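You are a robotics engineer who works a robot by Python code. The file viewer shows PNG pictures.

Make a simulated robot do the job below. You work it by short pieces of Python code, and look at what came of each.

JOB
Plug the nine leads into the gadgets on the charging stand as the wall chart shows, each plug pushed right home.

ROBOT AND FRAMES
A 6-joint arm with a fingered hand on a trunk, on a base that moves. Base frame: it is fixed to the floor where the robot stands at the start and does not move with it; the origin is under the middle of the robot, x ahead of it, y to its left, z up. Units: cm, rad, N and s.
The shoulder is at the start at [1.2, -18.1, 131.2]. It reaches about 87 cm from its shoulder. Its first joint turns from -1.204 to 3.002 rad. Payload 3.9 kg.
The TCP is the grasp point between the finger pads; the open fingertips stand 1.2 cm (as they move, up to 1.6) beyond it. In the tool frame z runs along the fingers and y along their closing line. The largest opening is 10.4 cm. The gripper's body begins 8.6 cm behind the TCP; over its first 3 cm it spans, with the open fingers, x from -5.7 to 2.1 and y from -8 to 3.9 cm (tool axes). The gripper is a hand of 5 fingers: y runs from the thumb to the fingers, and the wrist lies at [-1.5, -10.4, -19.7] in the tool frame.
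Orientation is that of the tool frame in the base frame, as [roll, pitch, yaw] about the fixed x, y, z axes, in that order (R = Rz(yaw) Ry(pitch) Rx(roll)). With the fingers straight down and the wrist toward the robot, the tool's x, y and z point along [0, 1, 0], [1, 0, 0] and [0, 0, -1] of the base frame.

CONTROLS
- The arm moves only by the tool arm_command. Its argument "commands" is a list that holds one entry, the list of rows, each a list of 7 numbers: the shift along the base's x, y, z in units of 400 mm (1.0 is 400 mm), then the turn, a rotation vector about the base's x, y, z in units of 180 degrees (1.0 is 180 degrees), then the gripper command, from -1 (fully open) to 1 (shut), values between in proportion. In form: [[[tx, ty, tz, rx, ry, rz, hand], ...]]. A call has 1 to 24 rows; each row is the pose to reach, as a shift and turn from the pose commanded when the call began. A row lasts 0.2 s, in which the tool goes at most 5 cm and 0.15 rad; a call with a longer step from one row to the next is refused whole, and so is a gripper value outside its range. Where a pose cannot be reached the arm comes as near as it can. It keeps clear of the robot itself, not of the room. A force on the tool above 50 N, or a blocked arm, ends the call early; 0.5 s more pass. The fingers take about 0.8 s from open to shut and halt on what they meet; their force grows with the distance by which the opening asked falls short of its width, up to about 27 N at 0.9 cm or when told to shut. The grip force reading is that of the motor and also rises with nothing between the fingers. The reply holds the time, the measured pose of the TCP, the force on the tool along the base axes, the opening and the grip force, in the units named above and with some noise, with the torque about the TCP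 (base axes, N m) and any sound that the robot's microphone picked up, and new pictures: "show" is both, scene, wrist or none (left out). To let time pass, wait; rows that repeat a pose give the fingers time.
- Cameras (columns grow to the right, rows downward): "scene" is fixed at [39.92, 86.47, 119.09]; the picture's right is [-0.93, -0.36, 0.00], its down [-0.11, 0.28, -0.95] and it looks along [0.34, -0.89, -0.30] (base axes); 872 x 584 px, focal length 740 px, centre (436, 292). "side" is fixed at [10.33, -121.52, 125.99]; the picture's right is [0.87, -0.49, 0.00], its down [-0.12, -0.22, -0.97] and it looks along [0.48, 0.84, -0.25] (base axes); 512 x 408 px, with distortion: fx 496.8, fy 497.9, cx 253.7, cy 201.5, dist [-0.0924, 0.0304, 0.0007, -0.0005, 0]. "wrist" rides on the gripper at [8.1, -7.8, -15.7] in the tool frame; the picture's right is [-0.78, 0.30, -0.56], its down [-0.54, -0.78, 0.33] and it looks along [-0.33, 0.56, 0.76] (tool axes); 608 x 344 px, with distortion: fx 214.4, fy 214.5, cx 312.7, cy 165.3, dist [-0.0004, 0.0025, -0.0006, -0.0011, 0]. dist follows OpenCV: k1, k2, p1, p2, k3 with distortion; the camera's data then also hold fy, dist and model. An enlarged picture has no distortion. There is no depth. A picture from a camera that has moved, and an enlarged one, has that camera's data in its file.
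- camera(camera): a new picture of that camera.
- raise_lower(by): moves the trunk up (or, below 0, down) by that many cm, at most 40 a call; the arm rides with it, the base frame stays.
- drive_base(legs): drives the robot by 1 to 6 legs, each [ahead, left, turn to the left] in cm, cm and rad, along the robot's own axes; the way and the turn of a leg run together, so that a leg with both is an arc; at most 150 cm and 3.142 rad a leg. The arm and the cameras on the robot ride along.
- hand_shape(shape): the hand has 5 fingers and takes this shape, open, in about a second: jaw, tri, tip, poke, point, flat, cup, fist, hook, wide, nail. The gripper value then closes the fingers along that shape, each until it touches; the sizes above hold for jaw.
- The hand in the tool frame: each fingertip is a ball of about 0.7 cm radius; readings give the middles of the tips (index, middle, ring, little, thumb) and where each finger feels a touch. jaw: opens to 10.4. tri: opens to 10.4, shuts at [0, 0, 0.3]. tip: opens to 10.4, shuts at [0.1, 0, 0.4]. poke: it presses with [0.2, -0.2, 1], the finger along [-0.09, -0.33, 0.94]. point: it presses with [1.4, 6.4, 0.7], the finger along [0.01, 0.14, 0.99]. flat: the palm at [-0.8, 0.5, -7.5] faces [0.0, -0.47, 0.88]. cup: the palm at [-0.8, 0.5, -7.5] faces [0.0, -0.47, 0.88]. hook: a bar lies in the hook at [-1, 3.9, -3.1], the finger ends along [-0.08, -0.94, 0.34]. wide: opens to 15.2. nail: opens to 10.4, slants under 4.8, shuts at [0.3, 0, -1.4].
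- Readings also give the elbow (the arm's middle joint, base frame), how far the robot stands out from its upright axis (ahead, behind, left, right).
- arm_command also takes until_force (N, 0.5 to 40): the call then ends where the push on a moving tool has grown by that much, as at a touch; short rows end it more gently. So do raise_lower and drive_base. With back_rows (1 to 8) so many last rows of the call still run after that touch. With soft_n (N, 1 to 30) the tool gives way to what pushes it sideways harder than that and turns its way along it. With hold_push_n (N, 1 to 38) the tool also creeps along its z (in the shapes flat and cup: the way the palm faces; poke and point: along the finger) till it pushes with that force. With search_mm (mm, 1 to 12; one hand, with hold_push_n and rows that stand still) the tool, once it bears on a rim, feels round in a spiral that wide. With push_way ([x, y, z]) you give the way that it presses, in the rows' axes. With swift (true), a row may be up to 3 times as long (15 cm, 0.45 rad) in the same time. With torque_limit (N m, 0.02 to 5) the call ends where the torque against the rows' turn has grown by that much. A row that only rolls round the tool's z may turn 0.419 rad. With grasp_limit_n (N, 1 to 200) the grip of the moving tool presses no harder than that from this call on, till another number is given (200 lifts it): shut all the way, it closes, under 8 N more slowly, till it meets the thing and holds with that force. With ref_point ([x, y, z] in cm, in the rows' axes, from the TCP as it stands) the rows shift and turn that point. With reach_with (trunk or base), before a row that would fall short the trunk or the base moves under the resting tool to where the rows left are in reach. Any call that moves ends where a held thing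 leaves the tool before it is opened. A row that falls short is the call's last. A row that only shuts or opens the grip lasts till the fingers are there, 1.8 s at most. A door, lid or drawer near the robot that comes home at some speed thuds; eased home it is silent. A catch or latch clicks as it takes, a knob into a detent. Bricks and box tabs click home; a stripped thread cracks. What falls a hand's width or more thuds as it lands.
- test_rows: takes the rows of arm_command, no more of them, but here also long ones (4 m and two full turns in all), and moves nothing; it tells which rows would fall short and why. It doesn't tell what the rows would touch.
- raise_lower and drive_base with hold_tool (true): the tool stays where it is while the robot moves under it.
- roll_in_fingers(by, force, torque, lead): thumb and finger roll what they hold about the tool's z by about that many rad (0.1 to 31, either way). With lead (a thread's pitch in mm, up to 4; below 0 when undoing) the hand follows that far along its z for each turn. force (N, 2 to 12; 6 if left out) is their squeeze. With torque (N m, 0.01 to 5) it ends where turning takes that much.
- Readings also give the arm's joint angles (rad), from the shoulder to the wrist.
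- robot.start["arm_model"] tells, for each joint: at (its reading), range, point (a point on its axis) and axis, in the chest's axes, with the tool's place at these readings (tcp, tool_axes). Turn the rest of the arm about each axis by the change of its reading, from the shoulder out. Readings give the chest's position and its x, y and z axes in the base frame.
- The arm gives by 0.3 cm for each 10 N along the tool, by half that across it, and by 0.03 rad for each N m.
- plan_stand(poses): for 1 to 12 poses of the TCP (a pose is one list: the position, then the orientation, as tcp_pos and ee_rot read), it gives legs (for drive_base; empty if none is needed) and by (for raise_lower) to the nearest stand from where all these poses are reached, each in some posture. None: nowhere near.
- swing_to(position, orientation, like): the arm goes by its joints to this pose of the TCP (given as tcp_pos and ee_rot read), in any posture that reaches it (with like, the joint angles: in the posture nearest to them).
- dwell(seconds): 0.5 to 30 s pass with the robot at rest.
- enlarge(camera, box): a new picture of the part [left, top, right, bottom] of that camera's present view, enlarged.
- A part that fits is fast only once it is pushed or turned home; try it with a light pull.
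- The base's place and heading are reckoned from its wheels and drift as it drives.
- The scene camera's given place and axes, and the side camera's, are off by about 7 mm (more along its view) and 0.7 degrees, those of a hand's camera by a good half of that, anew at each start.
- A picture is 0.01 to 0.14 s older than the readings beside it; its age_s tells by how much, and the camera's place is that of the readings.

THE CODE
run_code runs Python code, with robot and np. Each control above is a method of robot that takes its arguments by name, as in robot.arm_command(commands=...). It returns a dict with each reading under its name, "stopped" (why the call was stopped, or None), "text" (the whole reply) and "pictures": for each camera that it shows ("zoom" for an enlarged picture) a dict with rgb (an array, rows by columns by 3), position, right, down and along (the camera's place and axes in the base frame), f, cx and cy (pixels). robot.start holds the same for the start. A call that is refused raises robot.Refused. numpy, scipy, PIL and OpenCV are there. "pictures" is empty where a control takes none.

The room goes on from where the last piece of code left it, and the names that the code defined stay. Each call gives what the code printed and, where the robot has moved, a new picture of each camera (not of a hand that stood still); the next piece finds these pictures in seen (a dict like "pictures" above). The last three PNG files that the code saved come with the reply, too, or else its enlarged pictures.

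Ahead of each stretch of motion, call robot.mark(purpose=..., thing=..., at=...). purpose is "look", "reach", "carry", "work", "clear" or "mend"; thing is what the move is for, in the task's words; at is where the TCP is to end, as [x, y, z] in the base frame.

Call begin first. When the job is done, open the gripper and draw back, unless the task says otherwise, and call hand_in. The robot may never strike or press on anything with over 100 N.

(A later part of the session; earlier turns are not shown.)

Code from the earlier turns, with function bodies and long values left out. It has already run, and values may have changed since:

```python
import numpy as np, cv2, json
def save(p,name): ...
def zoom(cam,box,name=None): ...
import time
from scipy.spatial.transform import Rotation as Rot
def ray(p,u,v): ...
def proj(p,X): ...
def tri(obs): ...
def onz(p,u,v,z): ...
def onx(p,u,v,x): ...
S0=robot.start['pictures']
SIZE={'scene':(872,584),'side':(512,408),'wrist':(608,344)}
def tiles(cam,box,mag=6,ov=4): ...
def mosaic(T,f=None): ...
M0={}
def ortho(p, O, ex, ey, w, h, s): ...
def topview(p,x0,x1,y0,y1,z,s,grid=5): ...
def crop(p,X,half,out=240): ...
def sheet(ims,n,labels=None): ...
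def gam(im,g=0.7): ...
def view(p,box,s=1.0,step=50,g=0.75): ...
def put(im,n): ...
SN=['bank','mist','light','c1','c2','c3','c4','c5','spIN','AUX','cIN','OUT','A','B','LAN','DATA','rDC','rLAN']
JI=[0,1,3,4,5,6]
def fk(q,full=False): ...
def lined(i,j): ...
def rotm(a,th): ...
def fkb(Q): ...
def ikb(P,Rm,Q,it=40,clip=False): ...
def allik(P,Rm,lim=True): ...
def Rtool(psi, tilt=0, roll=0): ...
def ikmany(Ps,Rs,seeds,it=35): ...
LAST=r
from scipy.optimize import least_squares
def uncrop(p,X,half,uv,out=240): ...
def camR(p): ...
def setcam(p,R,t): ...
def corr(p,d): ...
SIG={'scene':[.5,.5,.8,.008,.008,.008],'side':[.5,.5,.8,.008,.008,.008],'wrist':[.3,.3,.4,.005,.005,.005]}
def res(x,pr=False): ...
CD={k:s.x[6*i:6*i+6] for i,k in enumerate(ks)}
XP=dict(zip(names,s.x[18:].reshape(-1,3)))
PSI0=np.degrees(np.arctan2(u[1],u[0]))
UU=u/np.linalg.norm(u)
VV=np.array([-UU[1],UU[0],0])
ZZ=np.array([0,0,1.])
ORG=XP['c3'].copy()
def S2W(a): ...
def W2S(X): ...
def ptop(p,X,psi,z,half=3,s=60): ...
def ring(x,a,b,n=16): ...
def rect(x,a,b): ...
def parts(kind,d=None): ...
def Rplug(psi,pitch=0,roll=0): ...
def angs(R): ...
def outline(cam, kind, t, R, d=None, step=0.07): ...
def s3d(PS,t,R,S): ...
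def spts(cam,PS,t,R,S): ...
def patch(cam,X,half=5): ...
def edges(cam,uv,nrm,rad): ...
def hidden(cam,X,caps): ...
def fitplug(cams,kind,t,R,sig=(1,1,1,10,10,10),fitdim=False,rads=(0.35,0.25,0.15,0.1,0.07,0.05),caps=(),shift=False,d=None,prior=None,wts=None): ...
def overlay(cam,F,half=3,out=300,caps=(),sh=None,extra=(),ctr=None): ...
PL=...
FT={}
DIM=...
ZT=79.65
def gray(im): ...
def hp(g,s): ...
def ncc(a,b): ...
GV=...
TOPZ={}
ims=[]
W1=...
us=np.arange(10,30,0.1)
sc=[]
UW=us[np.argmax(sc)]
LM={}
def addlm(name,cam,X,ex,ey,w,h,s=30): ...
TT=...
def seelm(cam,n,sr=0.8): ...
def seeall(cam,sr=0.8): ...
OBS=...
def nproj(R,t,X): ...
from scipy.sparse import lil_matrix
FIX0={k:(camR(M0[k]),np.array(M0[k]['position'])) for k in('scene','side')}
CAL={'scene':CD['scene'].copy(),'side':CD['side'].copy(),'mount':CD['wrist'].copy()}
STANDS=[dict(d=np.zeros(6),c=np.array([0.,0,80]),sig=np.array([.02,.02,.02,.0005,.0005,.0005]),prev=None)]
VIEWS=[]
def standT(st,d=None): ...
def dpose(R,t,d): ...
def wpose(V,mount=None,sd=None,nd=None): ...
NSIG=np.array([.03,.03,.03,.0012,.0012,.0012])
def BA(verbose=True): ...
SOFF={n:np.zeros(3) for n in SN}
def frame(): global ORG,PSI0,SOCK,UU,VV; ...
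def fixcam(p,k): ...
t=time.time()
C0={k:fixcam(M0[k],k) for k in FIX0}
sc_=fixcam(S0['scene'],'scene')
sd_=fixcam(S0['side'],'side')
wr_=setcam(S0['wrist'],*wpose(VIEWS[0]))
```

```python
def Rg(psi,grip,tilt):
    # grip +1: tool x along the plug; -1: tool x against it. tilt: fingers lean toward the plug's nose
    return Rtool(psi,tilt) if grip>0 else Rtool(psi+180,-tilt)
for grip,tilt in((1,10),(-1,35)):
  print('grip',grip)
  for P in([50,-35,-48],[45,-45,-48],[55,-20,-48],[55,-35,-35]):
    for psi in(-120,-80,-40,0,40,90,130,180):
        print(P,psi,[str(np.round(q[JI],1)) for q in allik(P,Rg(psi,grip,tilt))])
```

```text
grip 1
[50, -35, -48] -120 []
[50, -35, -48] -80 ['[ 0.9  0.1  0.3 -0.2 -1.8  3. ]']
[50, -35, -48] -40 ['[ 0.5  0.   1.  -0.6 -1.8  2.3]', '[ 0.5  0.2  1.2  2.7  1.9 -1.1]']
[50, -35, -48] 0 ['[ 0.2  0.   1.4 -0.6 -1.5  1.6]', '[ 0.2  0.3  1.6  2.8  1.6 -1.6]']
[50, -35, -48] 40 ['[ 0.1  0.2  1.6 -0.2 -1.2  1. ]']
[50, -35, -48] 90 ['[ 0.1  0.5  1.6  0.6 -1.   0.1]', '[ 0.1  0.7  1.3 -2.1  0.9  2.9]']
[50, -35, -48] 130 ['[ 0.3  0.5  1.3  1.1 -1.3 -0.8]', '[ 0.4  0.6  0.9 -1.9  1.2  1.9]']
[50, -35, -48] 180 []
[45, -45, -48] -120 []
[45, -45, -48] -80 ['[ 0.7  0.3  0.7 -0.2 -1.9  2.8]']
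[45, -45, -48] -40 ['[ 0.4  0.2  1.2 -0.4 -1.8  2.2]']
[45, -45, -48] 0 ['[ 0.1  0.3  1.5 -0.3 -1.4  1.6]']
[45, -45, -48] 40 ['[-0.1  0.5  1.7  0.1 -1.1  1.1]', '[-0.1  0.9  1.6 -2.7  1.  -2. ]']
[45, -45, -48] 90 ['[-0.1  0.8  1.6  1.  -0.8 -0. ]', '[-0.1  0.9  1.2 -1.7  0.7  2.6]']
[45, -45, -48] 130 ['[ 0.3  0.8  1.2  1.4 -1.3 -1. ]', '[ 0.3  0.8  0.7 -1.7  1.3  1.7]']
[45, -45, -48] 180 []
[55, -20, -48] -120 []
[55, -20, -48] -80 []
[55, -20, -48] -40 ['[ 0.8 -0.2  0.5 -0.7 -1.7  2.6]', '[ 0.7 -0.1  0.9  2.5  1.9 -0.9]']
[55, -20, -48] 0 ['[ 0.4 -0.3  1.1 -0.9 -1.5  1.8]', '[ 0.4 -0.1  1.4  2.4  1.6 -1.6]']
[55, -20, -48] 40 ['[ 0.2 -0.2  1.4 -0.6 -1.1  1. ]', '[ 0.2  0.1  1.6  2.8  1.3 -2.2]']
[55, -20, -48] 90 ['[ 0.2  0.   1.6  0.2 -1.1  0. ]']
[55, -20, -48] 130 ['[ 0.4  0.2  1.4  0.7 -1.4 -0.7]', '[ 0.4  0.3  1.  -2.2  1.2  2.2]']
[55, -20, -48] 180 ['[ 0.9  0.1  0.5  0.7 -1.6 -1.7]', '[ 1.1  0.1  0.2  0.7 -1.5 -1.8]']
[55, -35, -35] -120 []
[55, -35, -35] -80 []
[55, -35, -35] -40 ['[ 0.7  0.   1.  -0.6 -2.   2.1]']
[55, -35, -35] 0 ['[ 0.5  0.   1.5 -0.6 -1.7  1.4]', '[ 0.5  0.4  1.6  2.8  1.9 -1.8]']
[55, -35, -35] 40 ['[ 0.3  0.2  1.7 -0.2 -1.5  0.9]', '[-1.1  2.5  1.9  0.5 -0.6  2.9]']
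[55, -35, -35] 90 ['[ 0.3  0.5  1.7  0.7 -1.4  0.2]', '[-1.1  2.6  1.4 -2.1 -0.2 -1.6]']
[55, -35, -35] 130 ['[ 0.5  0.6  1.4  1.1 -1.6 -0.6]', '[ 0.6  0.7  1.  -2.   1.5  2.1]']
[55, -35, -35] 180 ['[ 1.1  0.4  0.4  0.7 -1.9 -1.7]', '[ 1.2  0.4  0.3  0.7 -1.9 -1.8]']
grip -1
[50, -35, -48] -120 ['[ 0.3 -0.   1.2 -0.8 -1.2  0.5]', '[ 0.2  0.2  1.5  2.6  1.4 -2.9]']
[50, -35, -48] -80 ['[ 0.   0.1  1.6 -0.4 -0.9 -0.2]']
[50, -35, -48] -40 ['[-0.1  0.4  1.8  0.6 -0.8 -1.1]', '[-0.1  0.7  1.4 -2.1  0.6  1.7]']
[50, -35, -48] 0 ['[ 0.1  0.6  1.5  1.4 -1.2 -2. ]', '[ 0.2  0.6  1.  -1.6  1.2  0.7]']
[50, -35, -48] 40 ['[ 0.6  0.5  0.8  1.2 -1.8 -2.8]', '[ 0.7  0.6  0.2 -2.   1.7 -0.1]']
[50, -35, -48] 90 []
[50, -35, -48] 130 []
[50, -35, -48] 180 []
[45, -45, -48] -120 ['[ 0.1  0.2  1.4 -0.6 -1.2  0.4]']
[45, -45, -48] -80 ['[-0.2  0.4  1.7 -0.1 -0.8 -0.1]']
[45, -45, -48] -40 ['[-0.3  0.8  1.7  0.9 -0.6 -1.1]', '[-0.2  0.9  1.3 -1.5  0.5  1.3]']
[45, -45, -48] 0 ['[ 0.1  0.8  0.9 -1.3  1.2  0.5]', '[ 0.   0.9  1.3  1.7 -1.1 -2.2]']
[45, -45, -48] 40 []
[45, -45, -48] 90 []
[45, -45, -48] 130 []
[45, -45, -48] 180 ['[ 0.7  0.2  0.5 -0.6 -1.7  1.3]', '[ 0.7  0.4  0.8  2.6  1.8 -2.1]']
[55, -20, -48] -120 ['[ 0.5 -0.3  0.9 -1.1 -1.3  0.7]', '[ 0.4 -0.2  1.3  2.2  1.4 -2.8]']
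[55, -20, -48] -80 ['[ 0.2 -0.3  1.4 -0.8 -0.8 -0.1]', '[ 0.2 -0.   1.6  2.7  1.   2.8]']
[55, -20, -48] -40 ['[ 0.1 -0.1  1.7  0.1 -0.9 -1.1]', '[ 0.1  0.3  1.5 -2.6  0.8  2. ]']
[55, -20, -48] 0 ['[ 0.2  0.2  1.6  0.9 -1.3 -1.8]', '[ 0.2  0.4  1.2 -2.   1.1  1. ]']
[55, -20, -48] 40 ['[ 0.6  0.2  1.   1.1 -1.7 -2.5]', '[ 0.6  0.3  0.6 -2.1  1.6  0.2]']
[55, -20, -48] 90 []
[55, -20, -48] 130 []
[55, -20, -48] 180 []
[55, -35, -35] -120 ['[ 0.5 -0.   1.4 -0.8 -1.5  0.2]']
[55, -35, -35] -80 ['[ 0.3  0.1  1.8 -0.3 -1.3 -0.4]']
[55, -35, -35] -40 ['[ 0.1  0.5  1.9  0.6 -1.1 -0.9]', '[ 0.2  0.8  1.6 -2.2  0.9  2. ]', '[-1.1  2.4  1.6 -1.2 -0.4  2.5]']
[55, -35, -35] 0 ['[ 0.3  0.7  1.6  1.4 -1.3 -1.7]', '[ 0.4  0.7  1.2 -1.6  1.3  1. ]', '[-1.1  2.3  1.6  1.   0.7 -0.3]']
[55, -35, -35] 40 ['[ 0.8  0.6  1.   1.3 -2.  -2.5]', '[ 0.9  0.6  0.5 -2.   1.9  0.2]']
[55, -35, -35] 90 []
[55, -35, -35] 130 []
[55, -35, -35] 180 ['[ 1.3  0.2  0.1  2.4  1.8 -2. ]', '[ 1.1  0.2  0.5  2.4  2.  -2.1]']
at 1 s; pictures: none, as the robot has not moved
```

```python
from scipy.spatial.transform import Slerp
PL.update({'k1A':('A',(69.9,22.3),-57),'k1B':('D',(65.3,20),-60),'k2A':('A',(67.6,11.1),-8),'k2B':('D',(66.6,5.8),0),'g2':('J',(44.4,18.3),103),'o2':('L',(54.6,-23),-160),
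'w2A':('A',(77.3,-27.6),-82),'w2B':('C',(72.4,-28.2),-80),'w3A':('A',(76.4,-35.7),12),'w3B':('C',(77.4,-40.4),14)})
ims=[]
for n,(kind,xy,ps) in PL.items():
    cams=[C0['scene'],C0['side']]+([C0['wrist']] if n not in('k1A','w3A','w3B','g2','g1') else [])
    F=fitplug(cams,kind,[*xy,ZT+DIM[kind][2]/2],Rplug(ps),sig=(1,1,.05,2,2,10),rads=(0.6,0.45,0.3,0.2,0.15,0.1,0.07,0.05)); FT[n]=F
    print(n,W2S(F['t']),angs(F['R'])-[PSI0,0,0],F['q'])
    ims+=[overlay(c,F,out=150) for c in cams[:2]]
put(sheet(ims,10,[n for n in PL for _ in(0,1)]),'a.png')
CH=np.array([-2.83,-0.08]); QN=np.array([0.15,0.35,0,1.5,0.2,-1.15,0.3])
RCH=np.array(LAST['chest axes']).T
def tochest(P,R,base,zc):
    b=base[2]; Rb=rotm(ZZ,b); o=np.array([base[0],base[1],0])+Rb@[CH[0],CH[1],zc]; Rc=Rb@RCH
    return Rc.T@(P-o),Rc.T@R
def margin(Q):
    return np.minimum.reduce([Q[...,0]+1.15,Q[...,1]+0.1,Q[...,3]-0.4,2.51-Q[...,3],2.86-np.abs(Q[...,4]),2.0-np.abs(Q[...,5]),np.abs(Q[...,5])-0.15,3.0-np.abs(Q[...,6])])
def evalpath(poses,bases,zc=131.14):
    # poses: [(P,R)] in W ; bases n x 3 ; main posture, tracked
    bases=np.atleast_2d(bases); n=len(bases); Rb=Rot.from_rotvec(np.outer(bases[:,2],ZZ)).as_matrix()
    o=np.c_[bases[:,:2],np.zeros(n)]+Rb@np.array([CH[0],CH[1],zc]); Rc=Rb@RCH; m=np.full(n,9.); Qs=[]
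    for i,(P,R) in enumerate(poses):
        Pc=np.einsum('nji,nj->ni',Rc,P-o); Rm=Rc.transpose(0,2,1)@R
        if i==0:
            hd=np.arctan2(-Rm[:,0,1],Rm[:,1,1])+np.pi; hd=(hd-1.3+np.pi)%(2*np.pi)-np.pi+1.3
            Q=np.tile(QN,(n,1)); Q[:,6]=1.55-1.05*hd; Q[:,4]=np.clip(-0.5+0.5*hd,-0.6,1.0); Q[:,3]=1.3
        Q,e=ikb(Pc,Rm,Q,25 if i==0 else 8); mm=margin(Q); mm[(e>2e-3)|(Q[:,5]>0)]=-1; m=np.minimum(m,mm); Qs.append(Q)
    return m,np.stack(Qs,1)
GB=1.6   # pinch this far behind the plug's shoulder
PIN=np.array([0.2,0,-1.0])
def toolpose(t,psi,grip,tilt,dz=0.0):
    R=Rg(psi,grip,tilt); h=np.array([np.cos(np.radians(psi)),np.sin(np.radians(psi)),0]); return t-h*GB+ZZ*dz-R@PIN,R
def unwrap_psi(psi,grip):
    c=PSI0+(70 if grip>0 else -70); return (psi-c+180)%360-180+c
def taskposes(n,sock,grip,tilt):
    F=FT[n]; ps=unwrap_psi(angs(F['R'])[0],grip); out=[toolpose(F['t'],ps,grip,tilt,10),toolpose(F['t'],ps,grip,tilt,0.3)]
    k=int(abs(ps-PSI0)/25)+2
    for a in np.linspace(0,1,k): out.append(toolpose((F['t']+ZZ*5)*(1-a)+a*(SOCK[sock]-UU*4+ZZ*2),ps*(1-a)+a*PSI0,grip,tilt))
    return out+[toolpose(SOCK[sock],PSI0,grip,tilt),toolpose(SOCK[sock]-UU*2,PSI0,grip,tilt,7)]
def legok(uu,vv): return np.hypot(uu+34,vv-45)>37 and np.hypot(uu+33,vv+73)>37
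GRID=np.array([(a,b,c) for a in(-60,-64,-68,-73) for b in range(-50,66,4) for c in range(-30,61,7) if legok(a,b)],float)
def g2b(G): G=np.atleast_2d(G); return np.c_[S2W(np.c_[G[:,:2],np.zeros(len(G))])[:,:2],np.radians(G[:,2]+PSI0)]
TASK={'w3A':('B',1,5),'w3B':('DATA',1,5),'w2B':('cIN',-1,35),'w2A':('c4',-1,35),'k3A':('A',-1,35),'k3B':('rDC',-1,35),'o1':('LAN',1,5),'o2':('rLAN',1,5),
'w4A':('c5',1,5),'w4B':('spIN',1,5),'g1':('OUT',1,5),'g2':('AUX',1,5),'k2A':('c1',1,5),'k2B':('light',1,10),'k1A':('c3',-1,35),'k1B':('mist',-1,35),'w1A':('c2',-1,35),'w1B':('bank',-1,35)}
MG={}
for n,a in TASK.items():
    MG[n]=evalpath(taskposes(n,*a),g2b(GRID))[0]; i=MG[n].argmax(); print(n,a,GRID[i],round(MG[n][i],2),(MG[n]>0.1).sum())
```

```text
w1A [-27.86 -10.96  80.07] [-109.73   -2.47   -0.16] [0.99, 0.74, 0.94]
w1B [-32.83  -9.41  80.02] [-114.48    0.54   -0.04] [0.93, 0.79, 0.87]
k3A [-16.31 -11.34  80.05] [-80.09  -0.04   0.38] [0.89, 0.96, 0.96]
k3B [-20.31 -11.47  80.09] [-74.67  -0.42   0.15] [0.86, 0.91, 0.97]
o1 [-29.59 -18.09  80.19] [-169.22   -0.82    0.62] [0.85, 0.72, 0.78]
g1 [-27.49  20.47  80.07] [92.73 -3.09 -1.52] [0.9, 0.78]
w4A [-31.78 -34.1   80.05] [105.88  -2.5    1.06] [0.89, 0.68, 0.78]
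w4B [-27.07 -32.65  80.01] [109.75  -2.29   1.32] [0.87, 0.62, 0.89]
k1A [-6.44 19.27 80.05] [-68.72  -0.36   0.15] [0.95, 0.86]
k1B [-10.94  17.57  80.11] [-69.    -0.01  -0.01] [0.81, 0.91, 0.9]
k2A [-10.21   8.42  80.04] [-22.29  -1.46  -0.17] [0.99, 0.96, 0.95]
k2B [-12.26   3.6   80.1 ] [-10.41  -3.67  -0.68] [1.0, 1.0, 0.91]
g2 [-32.13  19.4   80.07] [91.39 -1.4  -0.65] [0.98, 0.87]
o2 [-28.77 -22.81  80.18] [-169.59   -0.36    1.66] [0.87, 0.8, 0.86]
w2A [ -6.91 -31.43  80.04] [-87.87  -1.26  -3.  ] [0.8, 0.72, 0.83]
w2B [-11.71 -31.54  79.99] [-87.78  -1.08  -3.76] [0.85, 0.7, 0.8]
w3A [ -9.49 -38.87  80.02] [ 1.94 -0.54 -1.8 ] [0.94, 0.64]
w3B [ -9.08 -43.67  79.97] [ 3.21 -0.12 -1.67] [0.94, 0.64]
w3A ('B', 1, 5) [-60.  10.  19.] 0.41 53
w3B ('DATA', 1, 5) [-60.  -2.  26.] 0.43 51
w2B ('cIN', -1, 35) [-64.   2.  19.] 0.44 110
w2A ('c4', -1, 35) [-73.  -6.  40.] 0.59 197
k3A ('A', -1, 35) [-73. -10.  40.] 0.12 1
k3B ('rDC', -1, 35) [-73. -34.  40.] -0.27 0
o1 ('LAN', 1, 5) [-60.   2.  12.] 0.37 36
o2 ('rLAN', 1, 5) [-64. -18.  26.] 0.34 37
w4A ('c5', 1, 5) [-60. -26.  54.] -0.18 0
w4B ('spIN', 1, 5) [-60.  18.  -2.] 0.07 0
g1 ('OUT', 1, 5) [-73.   6.  47.] -0.07 0
g2 ('AUX', 1, 5) [-68.  26.  33.] 0.09 0
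k2A ('c1', 1, 5) [-73.  42.  47.] 0.16 2
k2B ('light', 1, 10) [-73.  38.  40.] 0.28 3
k1A ('c3', -1, 35) [-73.  22.  40.] 0.28 12
k1B ('mist', -1, 35) [-73.  38.  33.] 0.49 63
w1A ('c2', -1, 35) [-68.  30.  19.] 0.45 53
w1B ('bank', -1, 35) [-73.  38.  19.] 0.32 19
at 1 s; pictures: a.png
```

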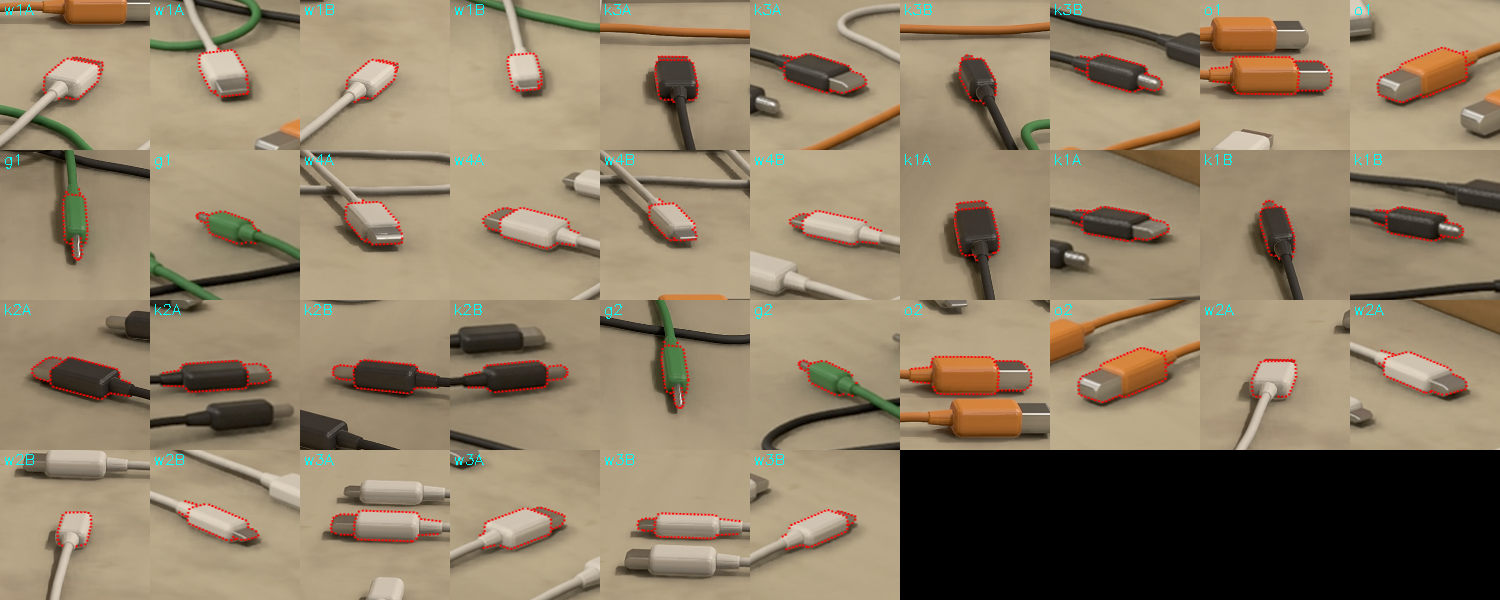

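```python
for grp in(['w3A','w3B'],['w3A','w3B','w2B'],['w3A','w3B','w2B','w2A'],['w3A','w3B','w2B','o1']):
    m=np.minimum.reduce([MG[n] for n in grp]); i=np.argsort(-m)[:4]; print(grp,[(GRID[j].tolist(),round(m[j],2)) for j in i])
def Ree(r): return Rot.from_euler('xyz',r['ee_rot']).as_matrix()
def curT(): return standT(STANDS[-1])
def B2W(P,R=None):
    Rs,ts=curT(); return Rs@np.array(P)+ts if R is None else (Rs@np.array(P)+ts,Rs@R)
def W2B(P,R=None):
    Rs,ts=curT(); return Rs.T@(np.array(P)-ts) if R is None else (Rs.T@(np.array(P)-ts),Rs.T@R)
def toolW(r=None): r=r or LAST; return B2W(r['tcp_pos'],Ree(r))
def baseW(r=None):
    r=r or LAST; x,y,h=r['robot x, y, heading']; P=B2W([x,y,0]); return np.array([P[0],P[1],h+STANDS[-1]['d'][5]])
def legto(b):
    c=baseW(); th=b[2]-c[2]; d=rotm(ZZ,-c[2])[:2,:2]@(b[:2]-c[:2])
    V=np.eye(2) if abs(th)<1e-6 else np.array([[np.sin(th),np.cos(th)-1],[1-np.cos(th),np.sin(th)]])/th
    a=np.linalg.solve(V,d); return [float(a[0]),float(a[1]),float(th)]
b1=g2b([-61,0,21])[0]; print(b1,legto(b1))
for n in ['w3A','w3B','w2B','w2A']:
    m,Q=evalpath(taskposes(n,*TASK[n]),b1); print(n,m); print(Q[0][:,JI])
P,R=toolpose(FT['w3A']['t'],angs(FT['w3A']['R'])[0],1,5,16)
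Pc,Rc=tochest(P,R,b1,131.14); print(Pc)
m,Q=evalpath([(P,R)],b1); qh=Q[0,0]; print(m,qh)
Ps=np.array(LAST['chest position'])+RCH@Pc; Rs_=RCH@Rc; print(Ps,Rot.from_matrix(Rs_).as_euler('xyz'))
qa=np.array(LAST['joint angles'])
for a in np.linspace(0,1,11):
    p,R_,pts,_=fk(qa*(1-a)+a*qh,True); print(round(a,1),p+LAST['chest position'],pts[2]+LAST['chest position'],pts[4]+LAST['chest position'])
```

```text
['w3A', 'w3B'] [([-60.0, 2.0, 19.0], np.float64(0.24)), ([-60.0, -2.0, 12.0], np.float64(0.22)), ([-64.0, -2.0, 26.0], np.float64(0.2)), ([-60.0, -6.0, 12.0], np.float64(0.2))]
['w3A', 'w3B', 'w2B'] [([-60.0, 2.0, 19.0], np.float64(0.24)), ([-60.0, -2.0, 12.0], np.float64(0.21)), ([-64.0, -2.0, 26.0], np.float64(0.2)), ([-68.0, -6.0, 33.0], np.float64(0.19))]
['w3A', 'w3B', 'w2B', 'w2A'] [([-60.0, 2.0, 19.0], np.float64(0.24)), ([-64.0, -2.0, 26.0], np.float64(0.2)), ([-68.0, -6.0, 33.0], np.float64(0.19)), ([-60.0, -2.0, 19.0], np.float64(0.17))]
['w3A', 'w3B', 'w2B', 'o1'] [([-60.0, -2.0, 12.0], np.float64(0.21)), ([-64.0, -6.0, 19.0], np.float64(0.18)), ([-60.0, -2.0, 19.0], np.float64(0.17)), ([-64.0, -10.0, 19.0], np.float64(0.14))]
[19.04 -5.69  0.53] [17.02990997315151, -10.382159079061305, 0.53381151496832]
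w3A [0.21]
[[-0.07  0.71  1.72  0.08 -1.79  1.95]
 [-0.02  0.52  1.41 -0.11 -1.53  1.92]
 [-0.05  0.61  1.57 -0.03 -1.66  1.92]
 [ 0.2   0.5   1.33 -0.15 -1.64  1.83]
 [ 0.38  0.45  1.03 -0.23 -1.49  1.81]
 [ 0.28  0.54  1.37 -0.13 -1.74  1.77]]
w3B [0.34]
[[-0.16  0.87  1.68  0.24 -1.66  2.  ]
 [-0.05  0.63  1.35 -0.01 -1.42  1.9 ]
 [-0.1   0.73  1.52  0.1  -1.55  1.93]
 [ 0.15  0.73  1.17  0.07 -1.44  1.8 ]
 [ 0.41  0.63  0.8  -0.08 -1.27  1.71]
 [ 0.22  0.78  1.22  0.1  -1.54  1.75]]
w2B [0.32]
[[-0.2   0.45  1.92 -0.34 -1.31  0.33]
 [-0.18  0.33  1.6  -0.5  -1.02  0.44]
 [-0.2   0.38  1.76 -0.42 -1.16  0.37]
 [-0.31  0.52  1.82 -0.2  -0.89  0.14]
 [-0.39  0.7   1.83  0.15 -0.62 -0.18]
 [-0.38  0.89  1.79  0.82 -0.47 -0.84]
 [-0.2   0.99  1.6   1.62 -0.7  -1.74]
 [ 0.04  0.83  1.36  1.53 -0.88 -1.86]
 [-0.18  1.1   1.65  1.65 -0.71 -1.63]]
w2A [0.29]
[[-0.04  0.43  1.76 -0.33 -1.28  0.27]
 [-0.03  0.33  1.44 -0.48 -0.99  0.39]
 [-0.05  0.37  1.61 -0.4  -1.13  0.32]
 [-0.09  0.29  1.73 -0.29 -0.96 -0.05]
 [-0.09  0.23  1.8  -0.03 -0.88 -0.51]
 [-0.03  0.21  1.82  0.32 -0.94 -1.  ]
 [ 0.1   0.19  1.75  0.63 -1.09 -1.43]
 [ 0.22  0.2   1.53  0.68 -1.03 -1.52]
 [ 0.18  0.22  1.8   0.64 -1.21 -1.35]]
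[ 35.61 -54.21 -35.76]
[0.07] [-0.09  0.87  0.    1.88  0.25 -1.93  2.02]
[ 32.67 -54.36  95.  ] [ 3.14 -0.09 -0.33]
0.0 [ 38.91 -18.67 107.07] [ 19.31 -38.05 150.66] [ 28.37 -20.11 126.76]
0.1 [ 43.86 -23.43 110.4 ] [ 16.24 -42.04 148.65] [ 29.95 -23.13 127.92]
0.2 [ 47.15 -29.22 113.44] [ 13.14 -45.39 145.86] [ 31.09 -26.4  128.76]
0.3 [ 48.7  -35.59 115.65] [ 10.19 -48.03 142.35] [ 31.82 -29.79 129.13]
0.4 [ 48.64 -42.02 116.63] [  7.53 -49.89 138.24] [ 32.19 -33.15 128.93]
0.5 [ 47.21 -47.94 116.11] [  5.27 -50.91 133.66] [ 32.31 -36.32 128.09]
0.6 [ 44.77 -52.81 114.03] [  3.51 -51.06 128.78] [ 32.28 -39.13 126.57]
0.7 [ 41.75 -56.16 110.53] [  2.32 -50.36 123.77] [ 32.23 -41.4  124.39]
0.8 [ 38.55 -57.65 105.93] [  1.74 -48.8  118.82] [ 32.29 -42.98 121.63]
0.9 [ 35.52 -57.08 100.7 ] [  1.76 -46.44 114.11] [ 32.57 -43.71 118.4 ]
1.0 [ 32.9  -54.46  95.38] [  2.34 -43.33 109.81] [ 33.15 -43.49 114.88]
at 1 s; pictures: none, as the robot has not moved
```

```python
w=setcam(mosaic(tiles('wrist',[0,170,304,344],2)),*wpose(VIEWS[0]))
im=view(w,[0,0,w['rgb'].shape[1],w['rgb'].shape[0]],1.6,0,0.45)
for z,r,c in((80,16,(255,0,0)),(45,16,(0,255,0)),(30,28.4,(255,255,0))):
    a=np.linspace(0,2*np.pi,100); uv=proj(w,np.c_[r*np.cos(a),r*np.sin(a),np.full(100,z)])*1.6
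    for x,y in uv:
        if abs(x)<3000 and abs(y)<3000: cv2.circle(im,(int(x),int(y)),2,c,-1)
put(im,'a.png')
put(gam(zoom('side',[0,120,200,408])['rgb'],0.5),'b.png')
```

```text
at 1 s; pictures: a.png, b.png
```

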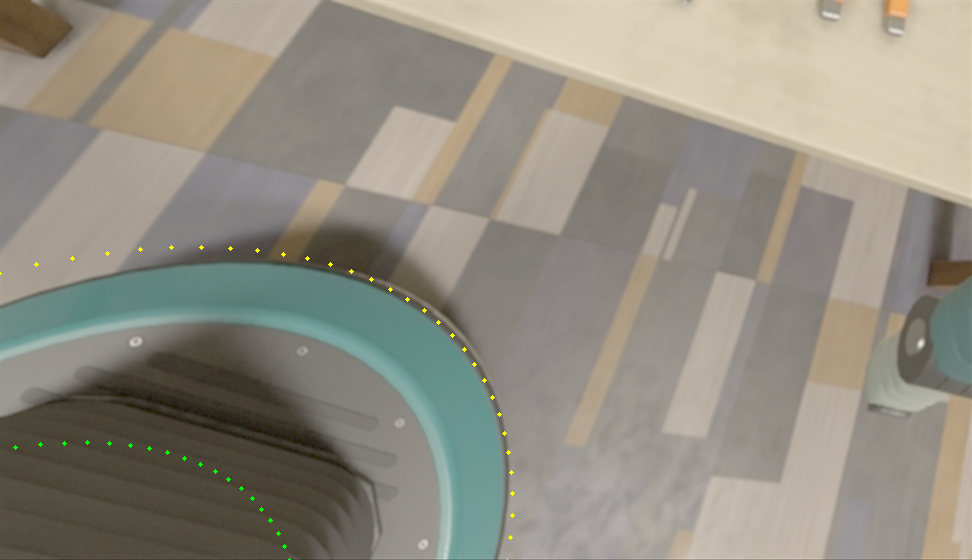

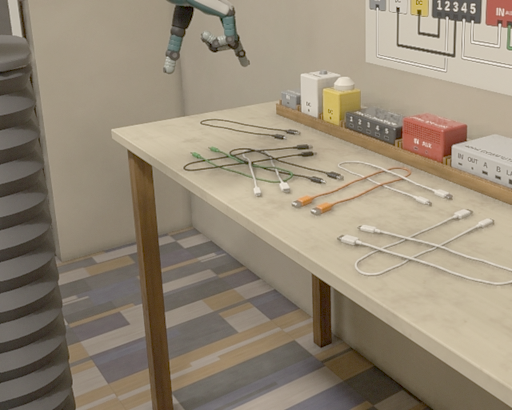

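```python
for z in(28,33,38):
    print(z,[onz(w,a/1.6,b/1.6,z)[:2] for a,b in[(0,420),(70,400),(118,397),(330,458),(372,487),(380,525),(360,559)]])
print([onz(w,a/1.6,b/1.6,33)[:2] for a,b in[(0,308),(250,263),(450,335),(508,470)]])
```

```text
28 [array([12.01, 12.89]), array([14.17, 10.33]), array([15.12,  7.93]), array([15.04, -7.98]), array([ 13.92, -12.3 ]), array([ 11.62, -14.68]), array([  9.18, -14.85])]
33 [array([13.03, 11.63]), array([15.08,  9.2 ]), array([15.98,  6.92]), array([15.9 , -8.14]), array([ 14.84, -12.23]), array([ 12.66, -14.49]), array([ 10.36, -14.64])]
38 [array([14.06, 10.36]), array([15.99,  8.07]), array([16.84,  5.92]), array([16.76, -8.3 ]), array([ 15.76, -12.16]), array([ 13.7 , -14.29]), array([ 11.53, -14.44])]
[array([18.99, 16.86]), array([26.61,  6.33]), array([ 26.53, -10.38]), array([ 18.44, -21.32])]
at 1 s; pictures: none, as the robot has not moved
```

```python
def brief(r):
    ks=['clock','stopped','tcp_pos','ft_force','moment','gripper_width','finger_force','joint angles']
    print({k:r.get(k) for k in ks},'tips',r['fingertips'][0],r['fingertips'][4])
    ex=[l for l in r['text'].split('\n') if not any(l.startswith(k) for k in['clock','tcp_pos','ee_rot','ft_force:','moment:','gripper_width','finger_force','shape','fingertips','joint angles','elbow','trunk travel','robot x','stands out','chest '])]
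    if ex: print('   ',ex)
def newstand(leg_len=30):
    p=STANDS[-1]; Rs,ts=standT(p); x,y,h=LAST['robot x, y, heading']; c=np.array([x,y,80.])
    d=p['d'].copy(); d[:3]=Rs@c+ts-c
    STANDS.append(dict(d=d,c=c,sig=np.array([10,10,.03,.0007,.0007,.3])))
def drive(b,hold=False):
    global LAST
    leg=legto(b); LAST=robot.drive_base(legs=[leg],**({'hold_tool':True} if hold else {})); newstand(); brief(LAST)
    c=baseW(); print('base',W2S([c[0],c[1],0])[:2],round(np.degrees(c[2])-PSI0,1))
b1=g2b([-61.5,1,20])[0]
P,R=toolpose(FT['w3A']['t'],angs(FT['w3A']['R'])[0],1,5,11)
Pc,Rc=tochest(P,R,b1,131.14); m,Q=evalpath([(P,R)],b1); print(m,Q[0,0])
Ps=np.array(LAST['chest position'])+RCH@Pc; Rs_=RCH@Rc
robot.mark(purpose='reach',thing='USB-A plug of the white lead for mini computer B',at=P.tolist())
LAST=robot.swing_to(position=Ps.tolist(),orientation=Rot.from_matrix(Rs_).as_euler('xyz').tolist(),like=Q[0,0].tolist()); brief(LAST)
print(Ps,LAST['chest position'],LAST['chest axes'])
if LAST['stopped'] is None and np.linalg.norm(np.array(LAST['tcp_pos'])-Ps)<2:
    drive(b1); print(LAST['text'],P)
```

```text
[0.2] [-0.03  0.72  0.    1.7   0.08 -1.8   1.91]
{'clock': 6.2, 'stopped': None, 'tcp_pos': [33.7, -54.82, 89.97], 'ft_force': [1.2, 0.5, -0.2], 'moment': [0.0, -0.03, -0.02], 'gripper_width': 10.38, 'finger_force': 0.0, 'joint angles': [-0.033, 0.712, 0.0, 1.723, 0.073, -1.806, 1.908]} tips [-0.02, 5.82, 0.18] [-0.09, -6.04, 0.16]
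[ 33.74 -54.89  90.  ] [-2.81, -0.37, 131.15] [[1.0, 0.0, -0.0058], [0.0, 1.0, 0.0036], [0.0058, -0.0036, 1.0]]
{'clock': 8.6, 'stopped': None, 'tcp_pos': [74.2, -36.22, 89.95], 'ft_force': [-0.7, 0.1, -0.2], 'moment': [-0.02, -0.03, 0.03], 'gripper_width': 10.38, 'finger_force': 0.0, 'joint angles': [-0.031, 0.712, 0.0, 1.723, 0.073, -1.806, 1.908]} tips [-0.02, 5.82, 0.18] [-0.09, -6.04, 0.16]
base [-61.9    1.33] 19.6
clock: 8.6
tcp_pos: [74.2, -36.22, 89.95]
ee_rot: [-3.137, -0.088, 0.193]
ft_force: [-0.7, 0.1, -0.2]
moment: [-0.02, -0.03, 0.03]
gripper_width: 10.38
finger_force: 0.0
shape: nail
fingertips: [[-0.02, 5.82, 0.18], [-0.92, -0.44, -4.66], [-2.54, -0.73, -5.52], [-3.61, -0.82, -6.19], [-0.09, -6.04, 0.16]]
joint angles: [-0.031, 0.712, 0.0, 1.723, 0.073, -1.806, 1.908]
elbow: [40.02, -37.77, 106.08]
trunk travel left (down, up): [-41.4, 4.3]
robot x, y, heading: [17.93, -4.53, 0.506]
stands out: [38.0, 32.4, 28.4, 61.6]
chest position: [15.84, -6.33, 131.2]
chest axes: [[0.8752, 0.4837, -0.0065], [-0.4837, 0.8752, 0.0039], [0.0076, -0.0003, 1.0]] [ 74.5 -36.   90. ]
at 9 s; pictures: scene, wrist, side
```

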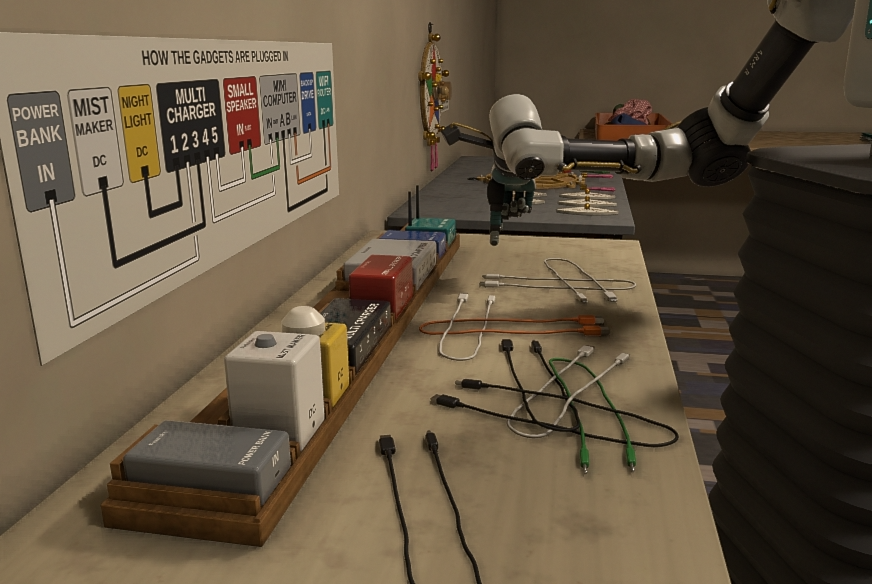

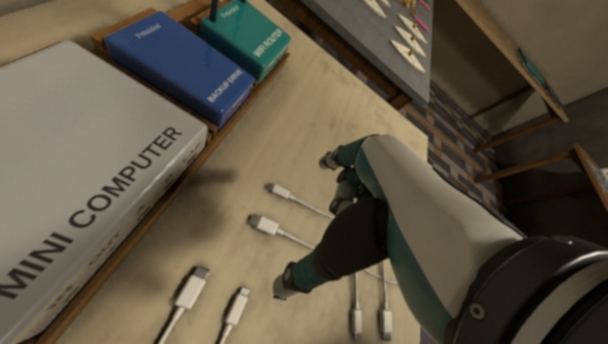

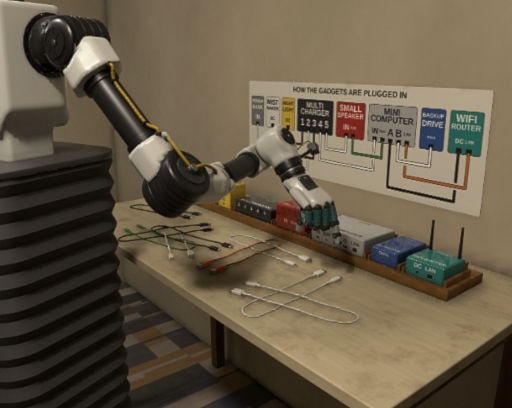

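```python
def pnp(R,t,obs,sig=(2,2,.5,.03,.03,.03)):
    X=np.array([LM[n]['X'] for n in obs]); uv=np.array(list(obs.values()))
    def rs(d):
        e=(nproj(*dpose(R,t,d),X)-uv)/0.001; e=e/(1+(e**2).sum(1,keepdims=True)/4)**0.4
        return np.r_[e.ravel(),d/np.array([sig[0]]*3+[sig[3]]*3)]
    d=least_squares(lambda d:np.r_[((nproj(*dpose(R,t,d),X)-uv)/0.01).ravel(),d/np.array([sig[0]]*3+[sig[3]]*3)],np.zeros(6),loss='soft_l1',x_scale=[1,1,1,.02,.02,.02]).x
    d=least_squares(rs,d,x_scale=[1,1,1,.02,.02,.02]).x; R1,t1=dpose(R,t,d)
    return R1,t1,np.linalg.norm(nproj(R1,t1,X)-uv,axis=1)
def snap(mag=3,ba=True,box=(0,0,608,344)):
    global WM,WV
    raw=mosaic(tiles('wrist',list(box),mag))
    V=dict(R=camR(raw),t=np.array(raw['position']),st=len(STANDS)-1,n=np.zeros(6),obs={})
    first=not any(v['st']==V['st'] for v in VIEWS)
    R,t=wpose(V)
    for sr in((2.0,0.6,0.4) if first else (0.6,0.4)):
        obs=seeall(setcam(raw,R,t),sr)
        if len(obs)<3: break
        R,t,e=pnp(R,t,obs)
    if len(obs)>=3:
        obs={n:o for (n,o),x in zip(obs.items(),e) if x<0.005}
    V['obs']=obs; WV=V
    if len(obs)>=(4 if first else 2):
        if first:
            st=STANDS[-1]; X=np.array([LM[n]['X'] for n in obs]); uv=np.array(list(obs.values())); d0=st['d'].copy()
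            def rs(x): d=d0.copy(); d[[0,1,5]]=x; return (nproj(*wpose(V,sd=d),X)-uv).ravel()*1000
            d0[[0,1,5]]=least_squares(rs,d0[[0,1,5]],x_scale=[1,1,.02]).x; st['d']=d0
        VIEWS.append(V)
        if ba: BA()
        e=np.linalg.norm(nproj(*wpose(V),np.array([LM[n]['X'] for n in obs]))-np.array(list(obs.values())),axis=1)
        print('landmarks',len(obs),'err mrad',np.round([np.median(e)*1e3,e.max()*1e3],2),'stand',STANDS[-1]['d'][:3],np.degrees(STANDS[-1]['d'][3:]),'n',V['n'][:3],np.degrees(V['n'][3:]))
    else: print('few landmarks',list(obs))
    WM=setcam(raw,*wpose(V)); return WM
RAWC={}
def near(cam,X,half=3.5):
    # six-times mosaic round a world point, with the corrected camera
    base=setcam(S0[cam],*wpose(WV)) if cam=='wrist' else fixcam(S0[cam],cam)
    X=np.array(X,float); u,v=proj(base,X); dep=(X-base['position'])@base['along']; r=half*base['f']/dep*(1.15 if cam=='wrist' else 1); W,H=SIZE[cam]
    if dep<1 or not(0<u<W and 0<v<H): return None
    m=mosaic(tiles(cam,[max(0,u-r),max(0,v-r),min(W,u+r),min(H,v+r)]))
    return setcam(m,*wpose(WV)) if cam=='wrist' else fixcam(m,cam)
snap(); print(list(WV['obs']))
ims=[]
for n in['w3A','w3B','w2A','w2B']:
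    F0=FT[n]; cams=[fixcam(M0['scene'],'scene'),fixcam(M0['side'],'side'),near('wrist',F0['t']-F0['R'][:,0]*0.8,3)]
    F=fitplug(cams,F0['kind'],F0['t'],F0['R'],sig=(1,1,.2,3,3,10),fitdim=True,shift=0.03,rads=(0.5,0.35,0.25,0.15,0.1,0.07,0.05))
    print(n,W2S(F['t']),angs(F['R'])-[PSI0,0,0],F['d'],F['q'],F['sh'].ravel())
    ims+=[overlay(c,F,out=o,sh=s_) for c,s_,o in zip(cams,F['sh'],(360,360,360))][2:]
put(sheet(ims,4),'a.png')
```

```text
BA rms 0.23 mount [-0.02 -0.12  0.39] [ 0.18  0.13 -0.06] sd [0.2  0.2  0.23] [0.1  0.09 0.12] psi 9.36 c3 [79.27  4.17 83.7 ] pitch 3.093
landmarks 20 err mrad [0.06 0.26] stand [-0.06 -0.64 -0.01] [0.01 0.02 0.55] n [-0.  0.  0.] [-0.02  0.   -0.01]
['s_cIN', 'l_cIN', 's_OUT', 'l_OUT', 's_A', 'l_A', 's_B', 'l_B', 's_LAN', 'l_LAN', 'l_DATA', 't_pc1', 't_pc2', 't_pc3', 't_drv0', 't_drv1', 'b_drv', 't_rt0', 't_rt1', 'b_rt']
w3A [ -9.51 -38.82  80.07] [ 2.8   1.19 -0.13] [2.47 1.52 0.98 0.98 1.18 0.46] [0.85, 0.84, 0.85] [-0.01 -0.    0.    0.    0.01  0.01]
w3B [ -9.11 -43.62  80.01] [ 3.79 -0.11  1.46] [2.47 1.14 0.89 0.73 0.8  0.37] [0.8, 0.82, 0.97] [-0.    0.01  0.01 -0.01  0.01  0.01]
w2A [ -6.87 -31.38  80.12] [-88.87  -0.57  -3.91] [2.56 1.61 0.77 0.92 1.21 0.44] [0.7, 0.72, 0.95] [-0.    0.01  0.02 -0.01  0.02  0.01]
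w2B [-11.68 -31.52  80.09] [-88.99  -0.2   -4.12] [2.55 1.23 0.66 0.62 0.79 0.35] [0.8, 0.76, 0.9] [-0.   -0.    0.01  0.    0.01  0.01]
at 9 s; pictures: a.png
```

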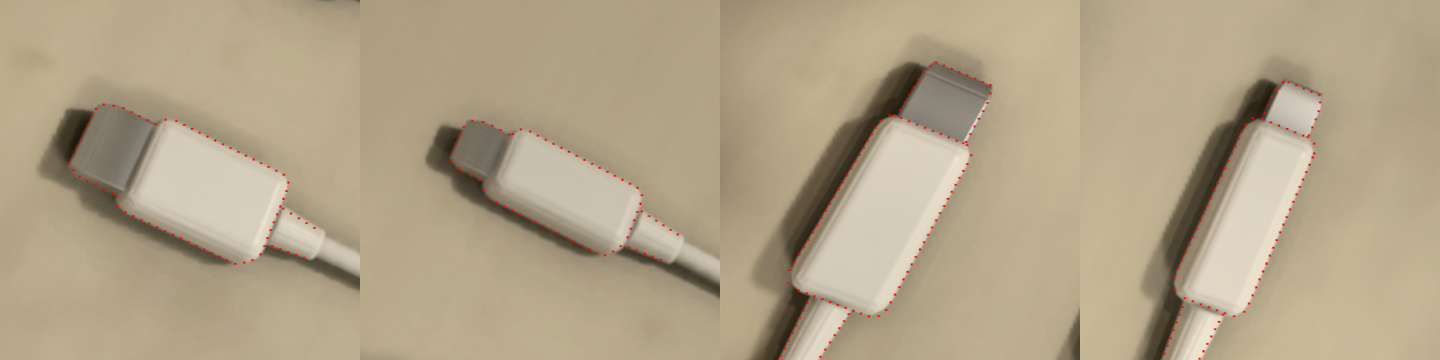

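```python
def gcmd(w): return float(np.clip(1-2*w/10.4,-1,1))
GRIP=-1.0
def densepath(P0_,R0_,wps,rnd=3.0):
    # wps: [(P,R)] ; returns dense positions, rotations, fraction index; corners rounded
    Ps=[np.array(P0_,float)]+[np.array(w[0],float) for w in wps]; Rs=[R0_]+[w[1] for w in wps]
    seg=[max(np.linalg.norm(b-a),25*np.linalg.norm(Rot.from_matrix(Rb@Ra.T).as_rotvec()),1e-3) for a,b,Ra,Rb in zip(Ps,Ps[1:],Rs,Rs[1:])]
    s=np.r_[0,np.cumsum(seg)]; sl=Slerp(s,Rot.from_matrix(Rs)); Pa=np.array(Ps)
    lin=lambda x:np.stack([np.interp(x,s,Pa[:,i]) for i in range(3)],-1)
    x=np.linspace(0,s[-1],600); P=lin(x); R=sl(x).as_matrix()
    for k in range(1,len(s)-1):
        r=min(rnd,seg[k-1]*0.5,seg[k]*0.5); m=np.abs(x-s[k])<r; a=((x[m]-s[k]+r)/(2*r))[:,None]
        P[m]=(1-a)**2*lin(s[k]-r)+2*a*(1-a)*Pa[k]+a**2*lin(s[k]+r)
    return P,R,np.interp(x,s,np.arange(len(s)))
def mkrows(wps,v=3.0,w=0.12,rnd=3.0,ease=True):
    P0_,R0_=toolW(); P,R,ix=densepath(P0_,R0_,wps,rnd)
    dt=np.maximum(np.linalg.norm(np.diff(P,axis=0),axis=1)/v,np.linalg.norm(Rot.from_matrix(R[1:]@R[:-1].transpose(0,2,1)).as_rotvec(),axis=1)/w); T=np.r_[0,np.cumsum(dt)]+np.arange(len(P))*1e-9
    e=2 if ease else 0; n=max(1,int(np.ceil(T[-1]+e*0.9)))
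    sp=np.ones(n)
    if ease and n>=3:
        for i,k in enumerate((0.4,0.75)):
            sp[i]=min(sp[i],k); sp[-1-i]=min(sp[-1-i],k*0.85)
        while sp.sum()<T[-1]: sp=np.insert(sp,len(sp)//2,1.0)
    tt=np.cumsum(sp)/sp.sum()*T[-1]; j=np.interp(tt,T,np.arange(len(P)))
    out=[]
    for q in j:
        a=min(int(q),len(P)-2); f=q-a; out.append((P[a]*(1-f)+P[a+1]*f,Rot.from_rotvec(f*Rot.from_matrix(R[a+1]@R[a].T).as_rotvec()).as_matrix()@R[a],ix[a]*(1-f)+ix[a+1]*f))
    return out
def torows(poses,grips,ref):
    Pb0,Rb0=ref; rows=[]
    for (P,R,*_),g in zip(poses,grips):
        Pb,Rb=W2B(P,R); rows.append([*((Pb-Pb0)/40).tolist(),*(Rot.from_matrix(Rb@Rb0.T).as_rotvec()/np.pi).tolist(),float(g)])
    return rows
def track(poses):
    # joint margins along poses, from the present posture
    Q=np.array([LAST['joint angles']]); o=np.array(LAST['chest position']); Rc=np.array(LAST['chest axes']).T; ms=[]; qs=[]
    for P,R,*_ in poses:
        Pb,Rb=W2B(P,R); Q,e=ikb(Rc.T@(Pb-o),Rc.T@Rb,Q,12); ms.append(margin(Q)[0] if e[0]<3e-3 else -9); qs.append(Q[0])
    return np.array(ms),np.array(qs)
def go(wps,width=None,gspan=None,v=3.0,w=0.12,rnd=3.0,dry=False,minm=-0.08,ease=True,quiet=False,**kw):
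    global LAST,GRIP
    poses=mkrows(wps,v,w,rnd,ease); ms,qs=track(poses)
    if dry or ms.min()<minm:
        print('rows',len(poses),'margin',ms.min().round(2),'at',ms.argmin(),qs[ms.argmin()][JI],'end',qs[-1][JI])
        if not dry: raise RuntimeError('margin')
        return poses
    g1=GRIP if width is None else gcmd(width); a,b=gspan or (0,len(wps)*0.6)
    grips=[GRIP+(g1-GRIP)*np.clip((p[2]-a)/(b-a),0,1) for p in poses]; grips[-1]=g1
    ref=(np.array(LAST['tcp_pos']),Ree(LAST)); i=0; nchunk=int(np.ceil(len(poses)/24)); size=int(np.ceil(len(poses)/nchunk))
    while i<len(poses):
        ch=poses[i:i+size]; rows=torows(ch,grips[i:i+size],ref)
        LAST=robot.arm_command(commands=[rows],**kw); GRIP=grips[min(i+size,len(poses))-1]; ref=W2B(*ch[-1][:2]); i+=size
        if LAST['stopped']: break
    if not quiet: brief(LAST)
    P,R=toolW(); print('   off target',W2S(P)-W2S(wps[-1][0]),np.degrees(Rot.from_matrix(R@wps[-1][1].T).as_rotvec()))
    return LAST
def mark(purpose,thing,P): robot.mark(purpose=purpose,thing=thing,at=[round(float(x),1) for x in W2B(P)])
ZT=79.66
F=fitplug([fixcam(M0['scene'],'scene'),fixcam(M0['side'],'side'),near('wrist',FT['w3A']['t'],3)],'A',FT['w3A']['t'],FT['w3A']['R'],sig=(1,1,.2,3,3,10),shift=0.03); FT['w3A']=F
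print(W2S(F['t']),angs(F['R']))
P,R=toolpose(F['t'],angs(F['R'])[0],1,5,2.9)
mark('reach','USB-A plug of the white lead for mini computer B',toolpose(F['t'],angs(F['R'])[0],1,5,0.3)[0])
go([(P,R)],width=2.8,v=1.5,gspan=(0,0.7))
print(LAST['fingertips'])
snap()
X=B2W(LAST['tcp_pos'])
cs=[near('scene',X+[0,0,2],7),near('side',X+[0,0,2],7),near('wrist',X,4)]
put(np.hstack([gam(crop(c,X+ZZ*dz,h,480)) for c,h,dz in zip(cs,(6.5,6.5,4),(2,2,0))]),'a.png')
```

```text
[ -9.47 -38.8   80.12] [11.77 -0.45 -1.61]
{'clock': 10.6, 'stopped': None, 'tcp_pos': [74.24, -35.73, 82.16], 'ft_force': [-0.2, 0.3, 0.1], 'moment': [-0.03, 0.0, 0.03], 'gripper_width': 2.63, 'finger_force': 0.0, 'joint angles': [0.007, 0.55, 0.0, 1.48, -0.093, -1.597, 1.881]} tips [0.21, 1.71, -1.45] [0.14, -1.92, -1.62]
    ["joints allow a turn about the tool's z of: [1.571, -1.745]"]
   off target [-0.05  0.18  0.13] [ 0.27  0.03 -0.14]
[[0.21, 1.71, -1.45], [-0.96, -0.38, -4.76], [-2.53, -0.72, -5.66], [-3.63, -0.78, -6.18], [0.14, -1.92, -1.62]]
BA rms 0.24 mount [-0.02 -0.08  0.32] [ 0.17  0.12 -0.04] sd [0.2  0.2  0.22] [0.1  0.08 0.12] psi 9.35 c3 [79.32  4.21 83.65] pitch 3.101
landmarks 13 err mrad [0.1 0.2] stand [-0.01 -0.71 -0.01] [0.01 0.02 0.5 ] n [ 0.03  0.01 -0.01] [-0.05  0.02  0.05]
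at 11 s; pictures: scene, wrist, side, a.png
```

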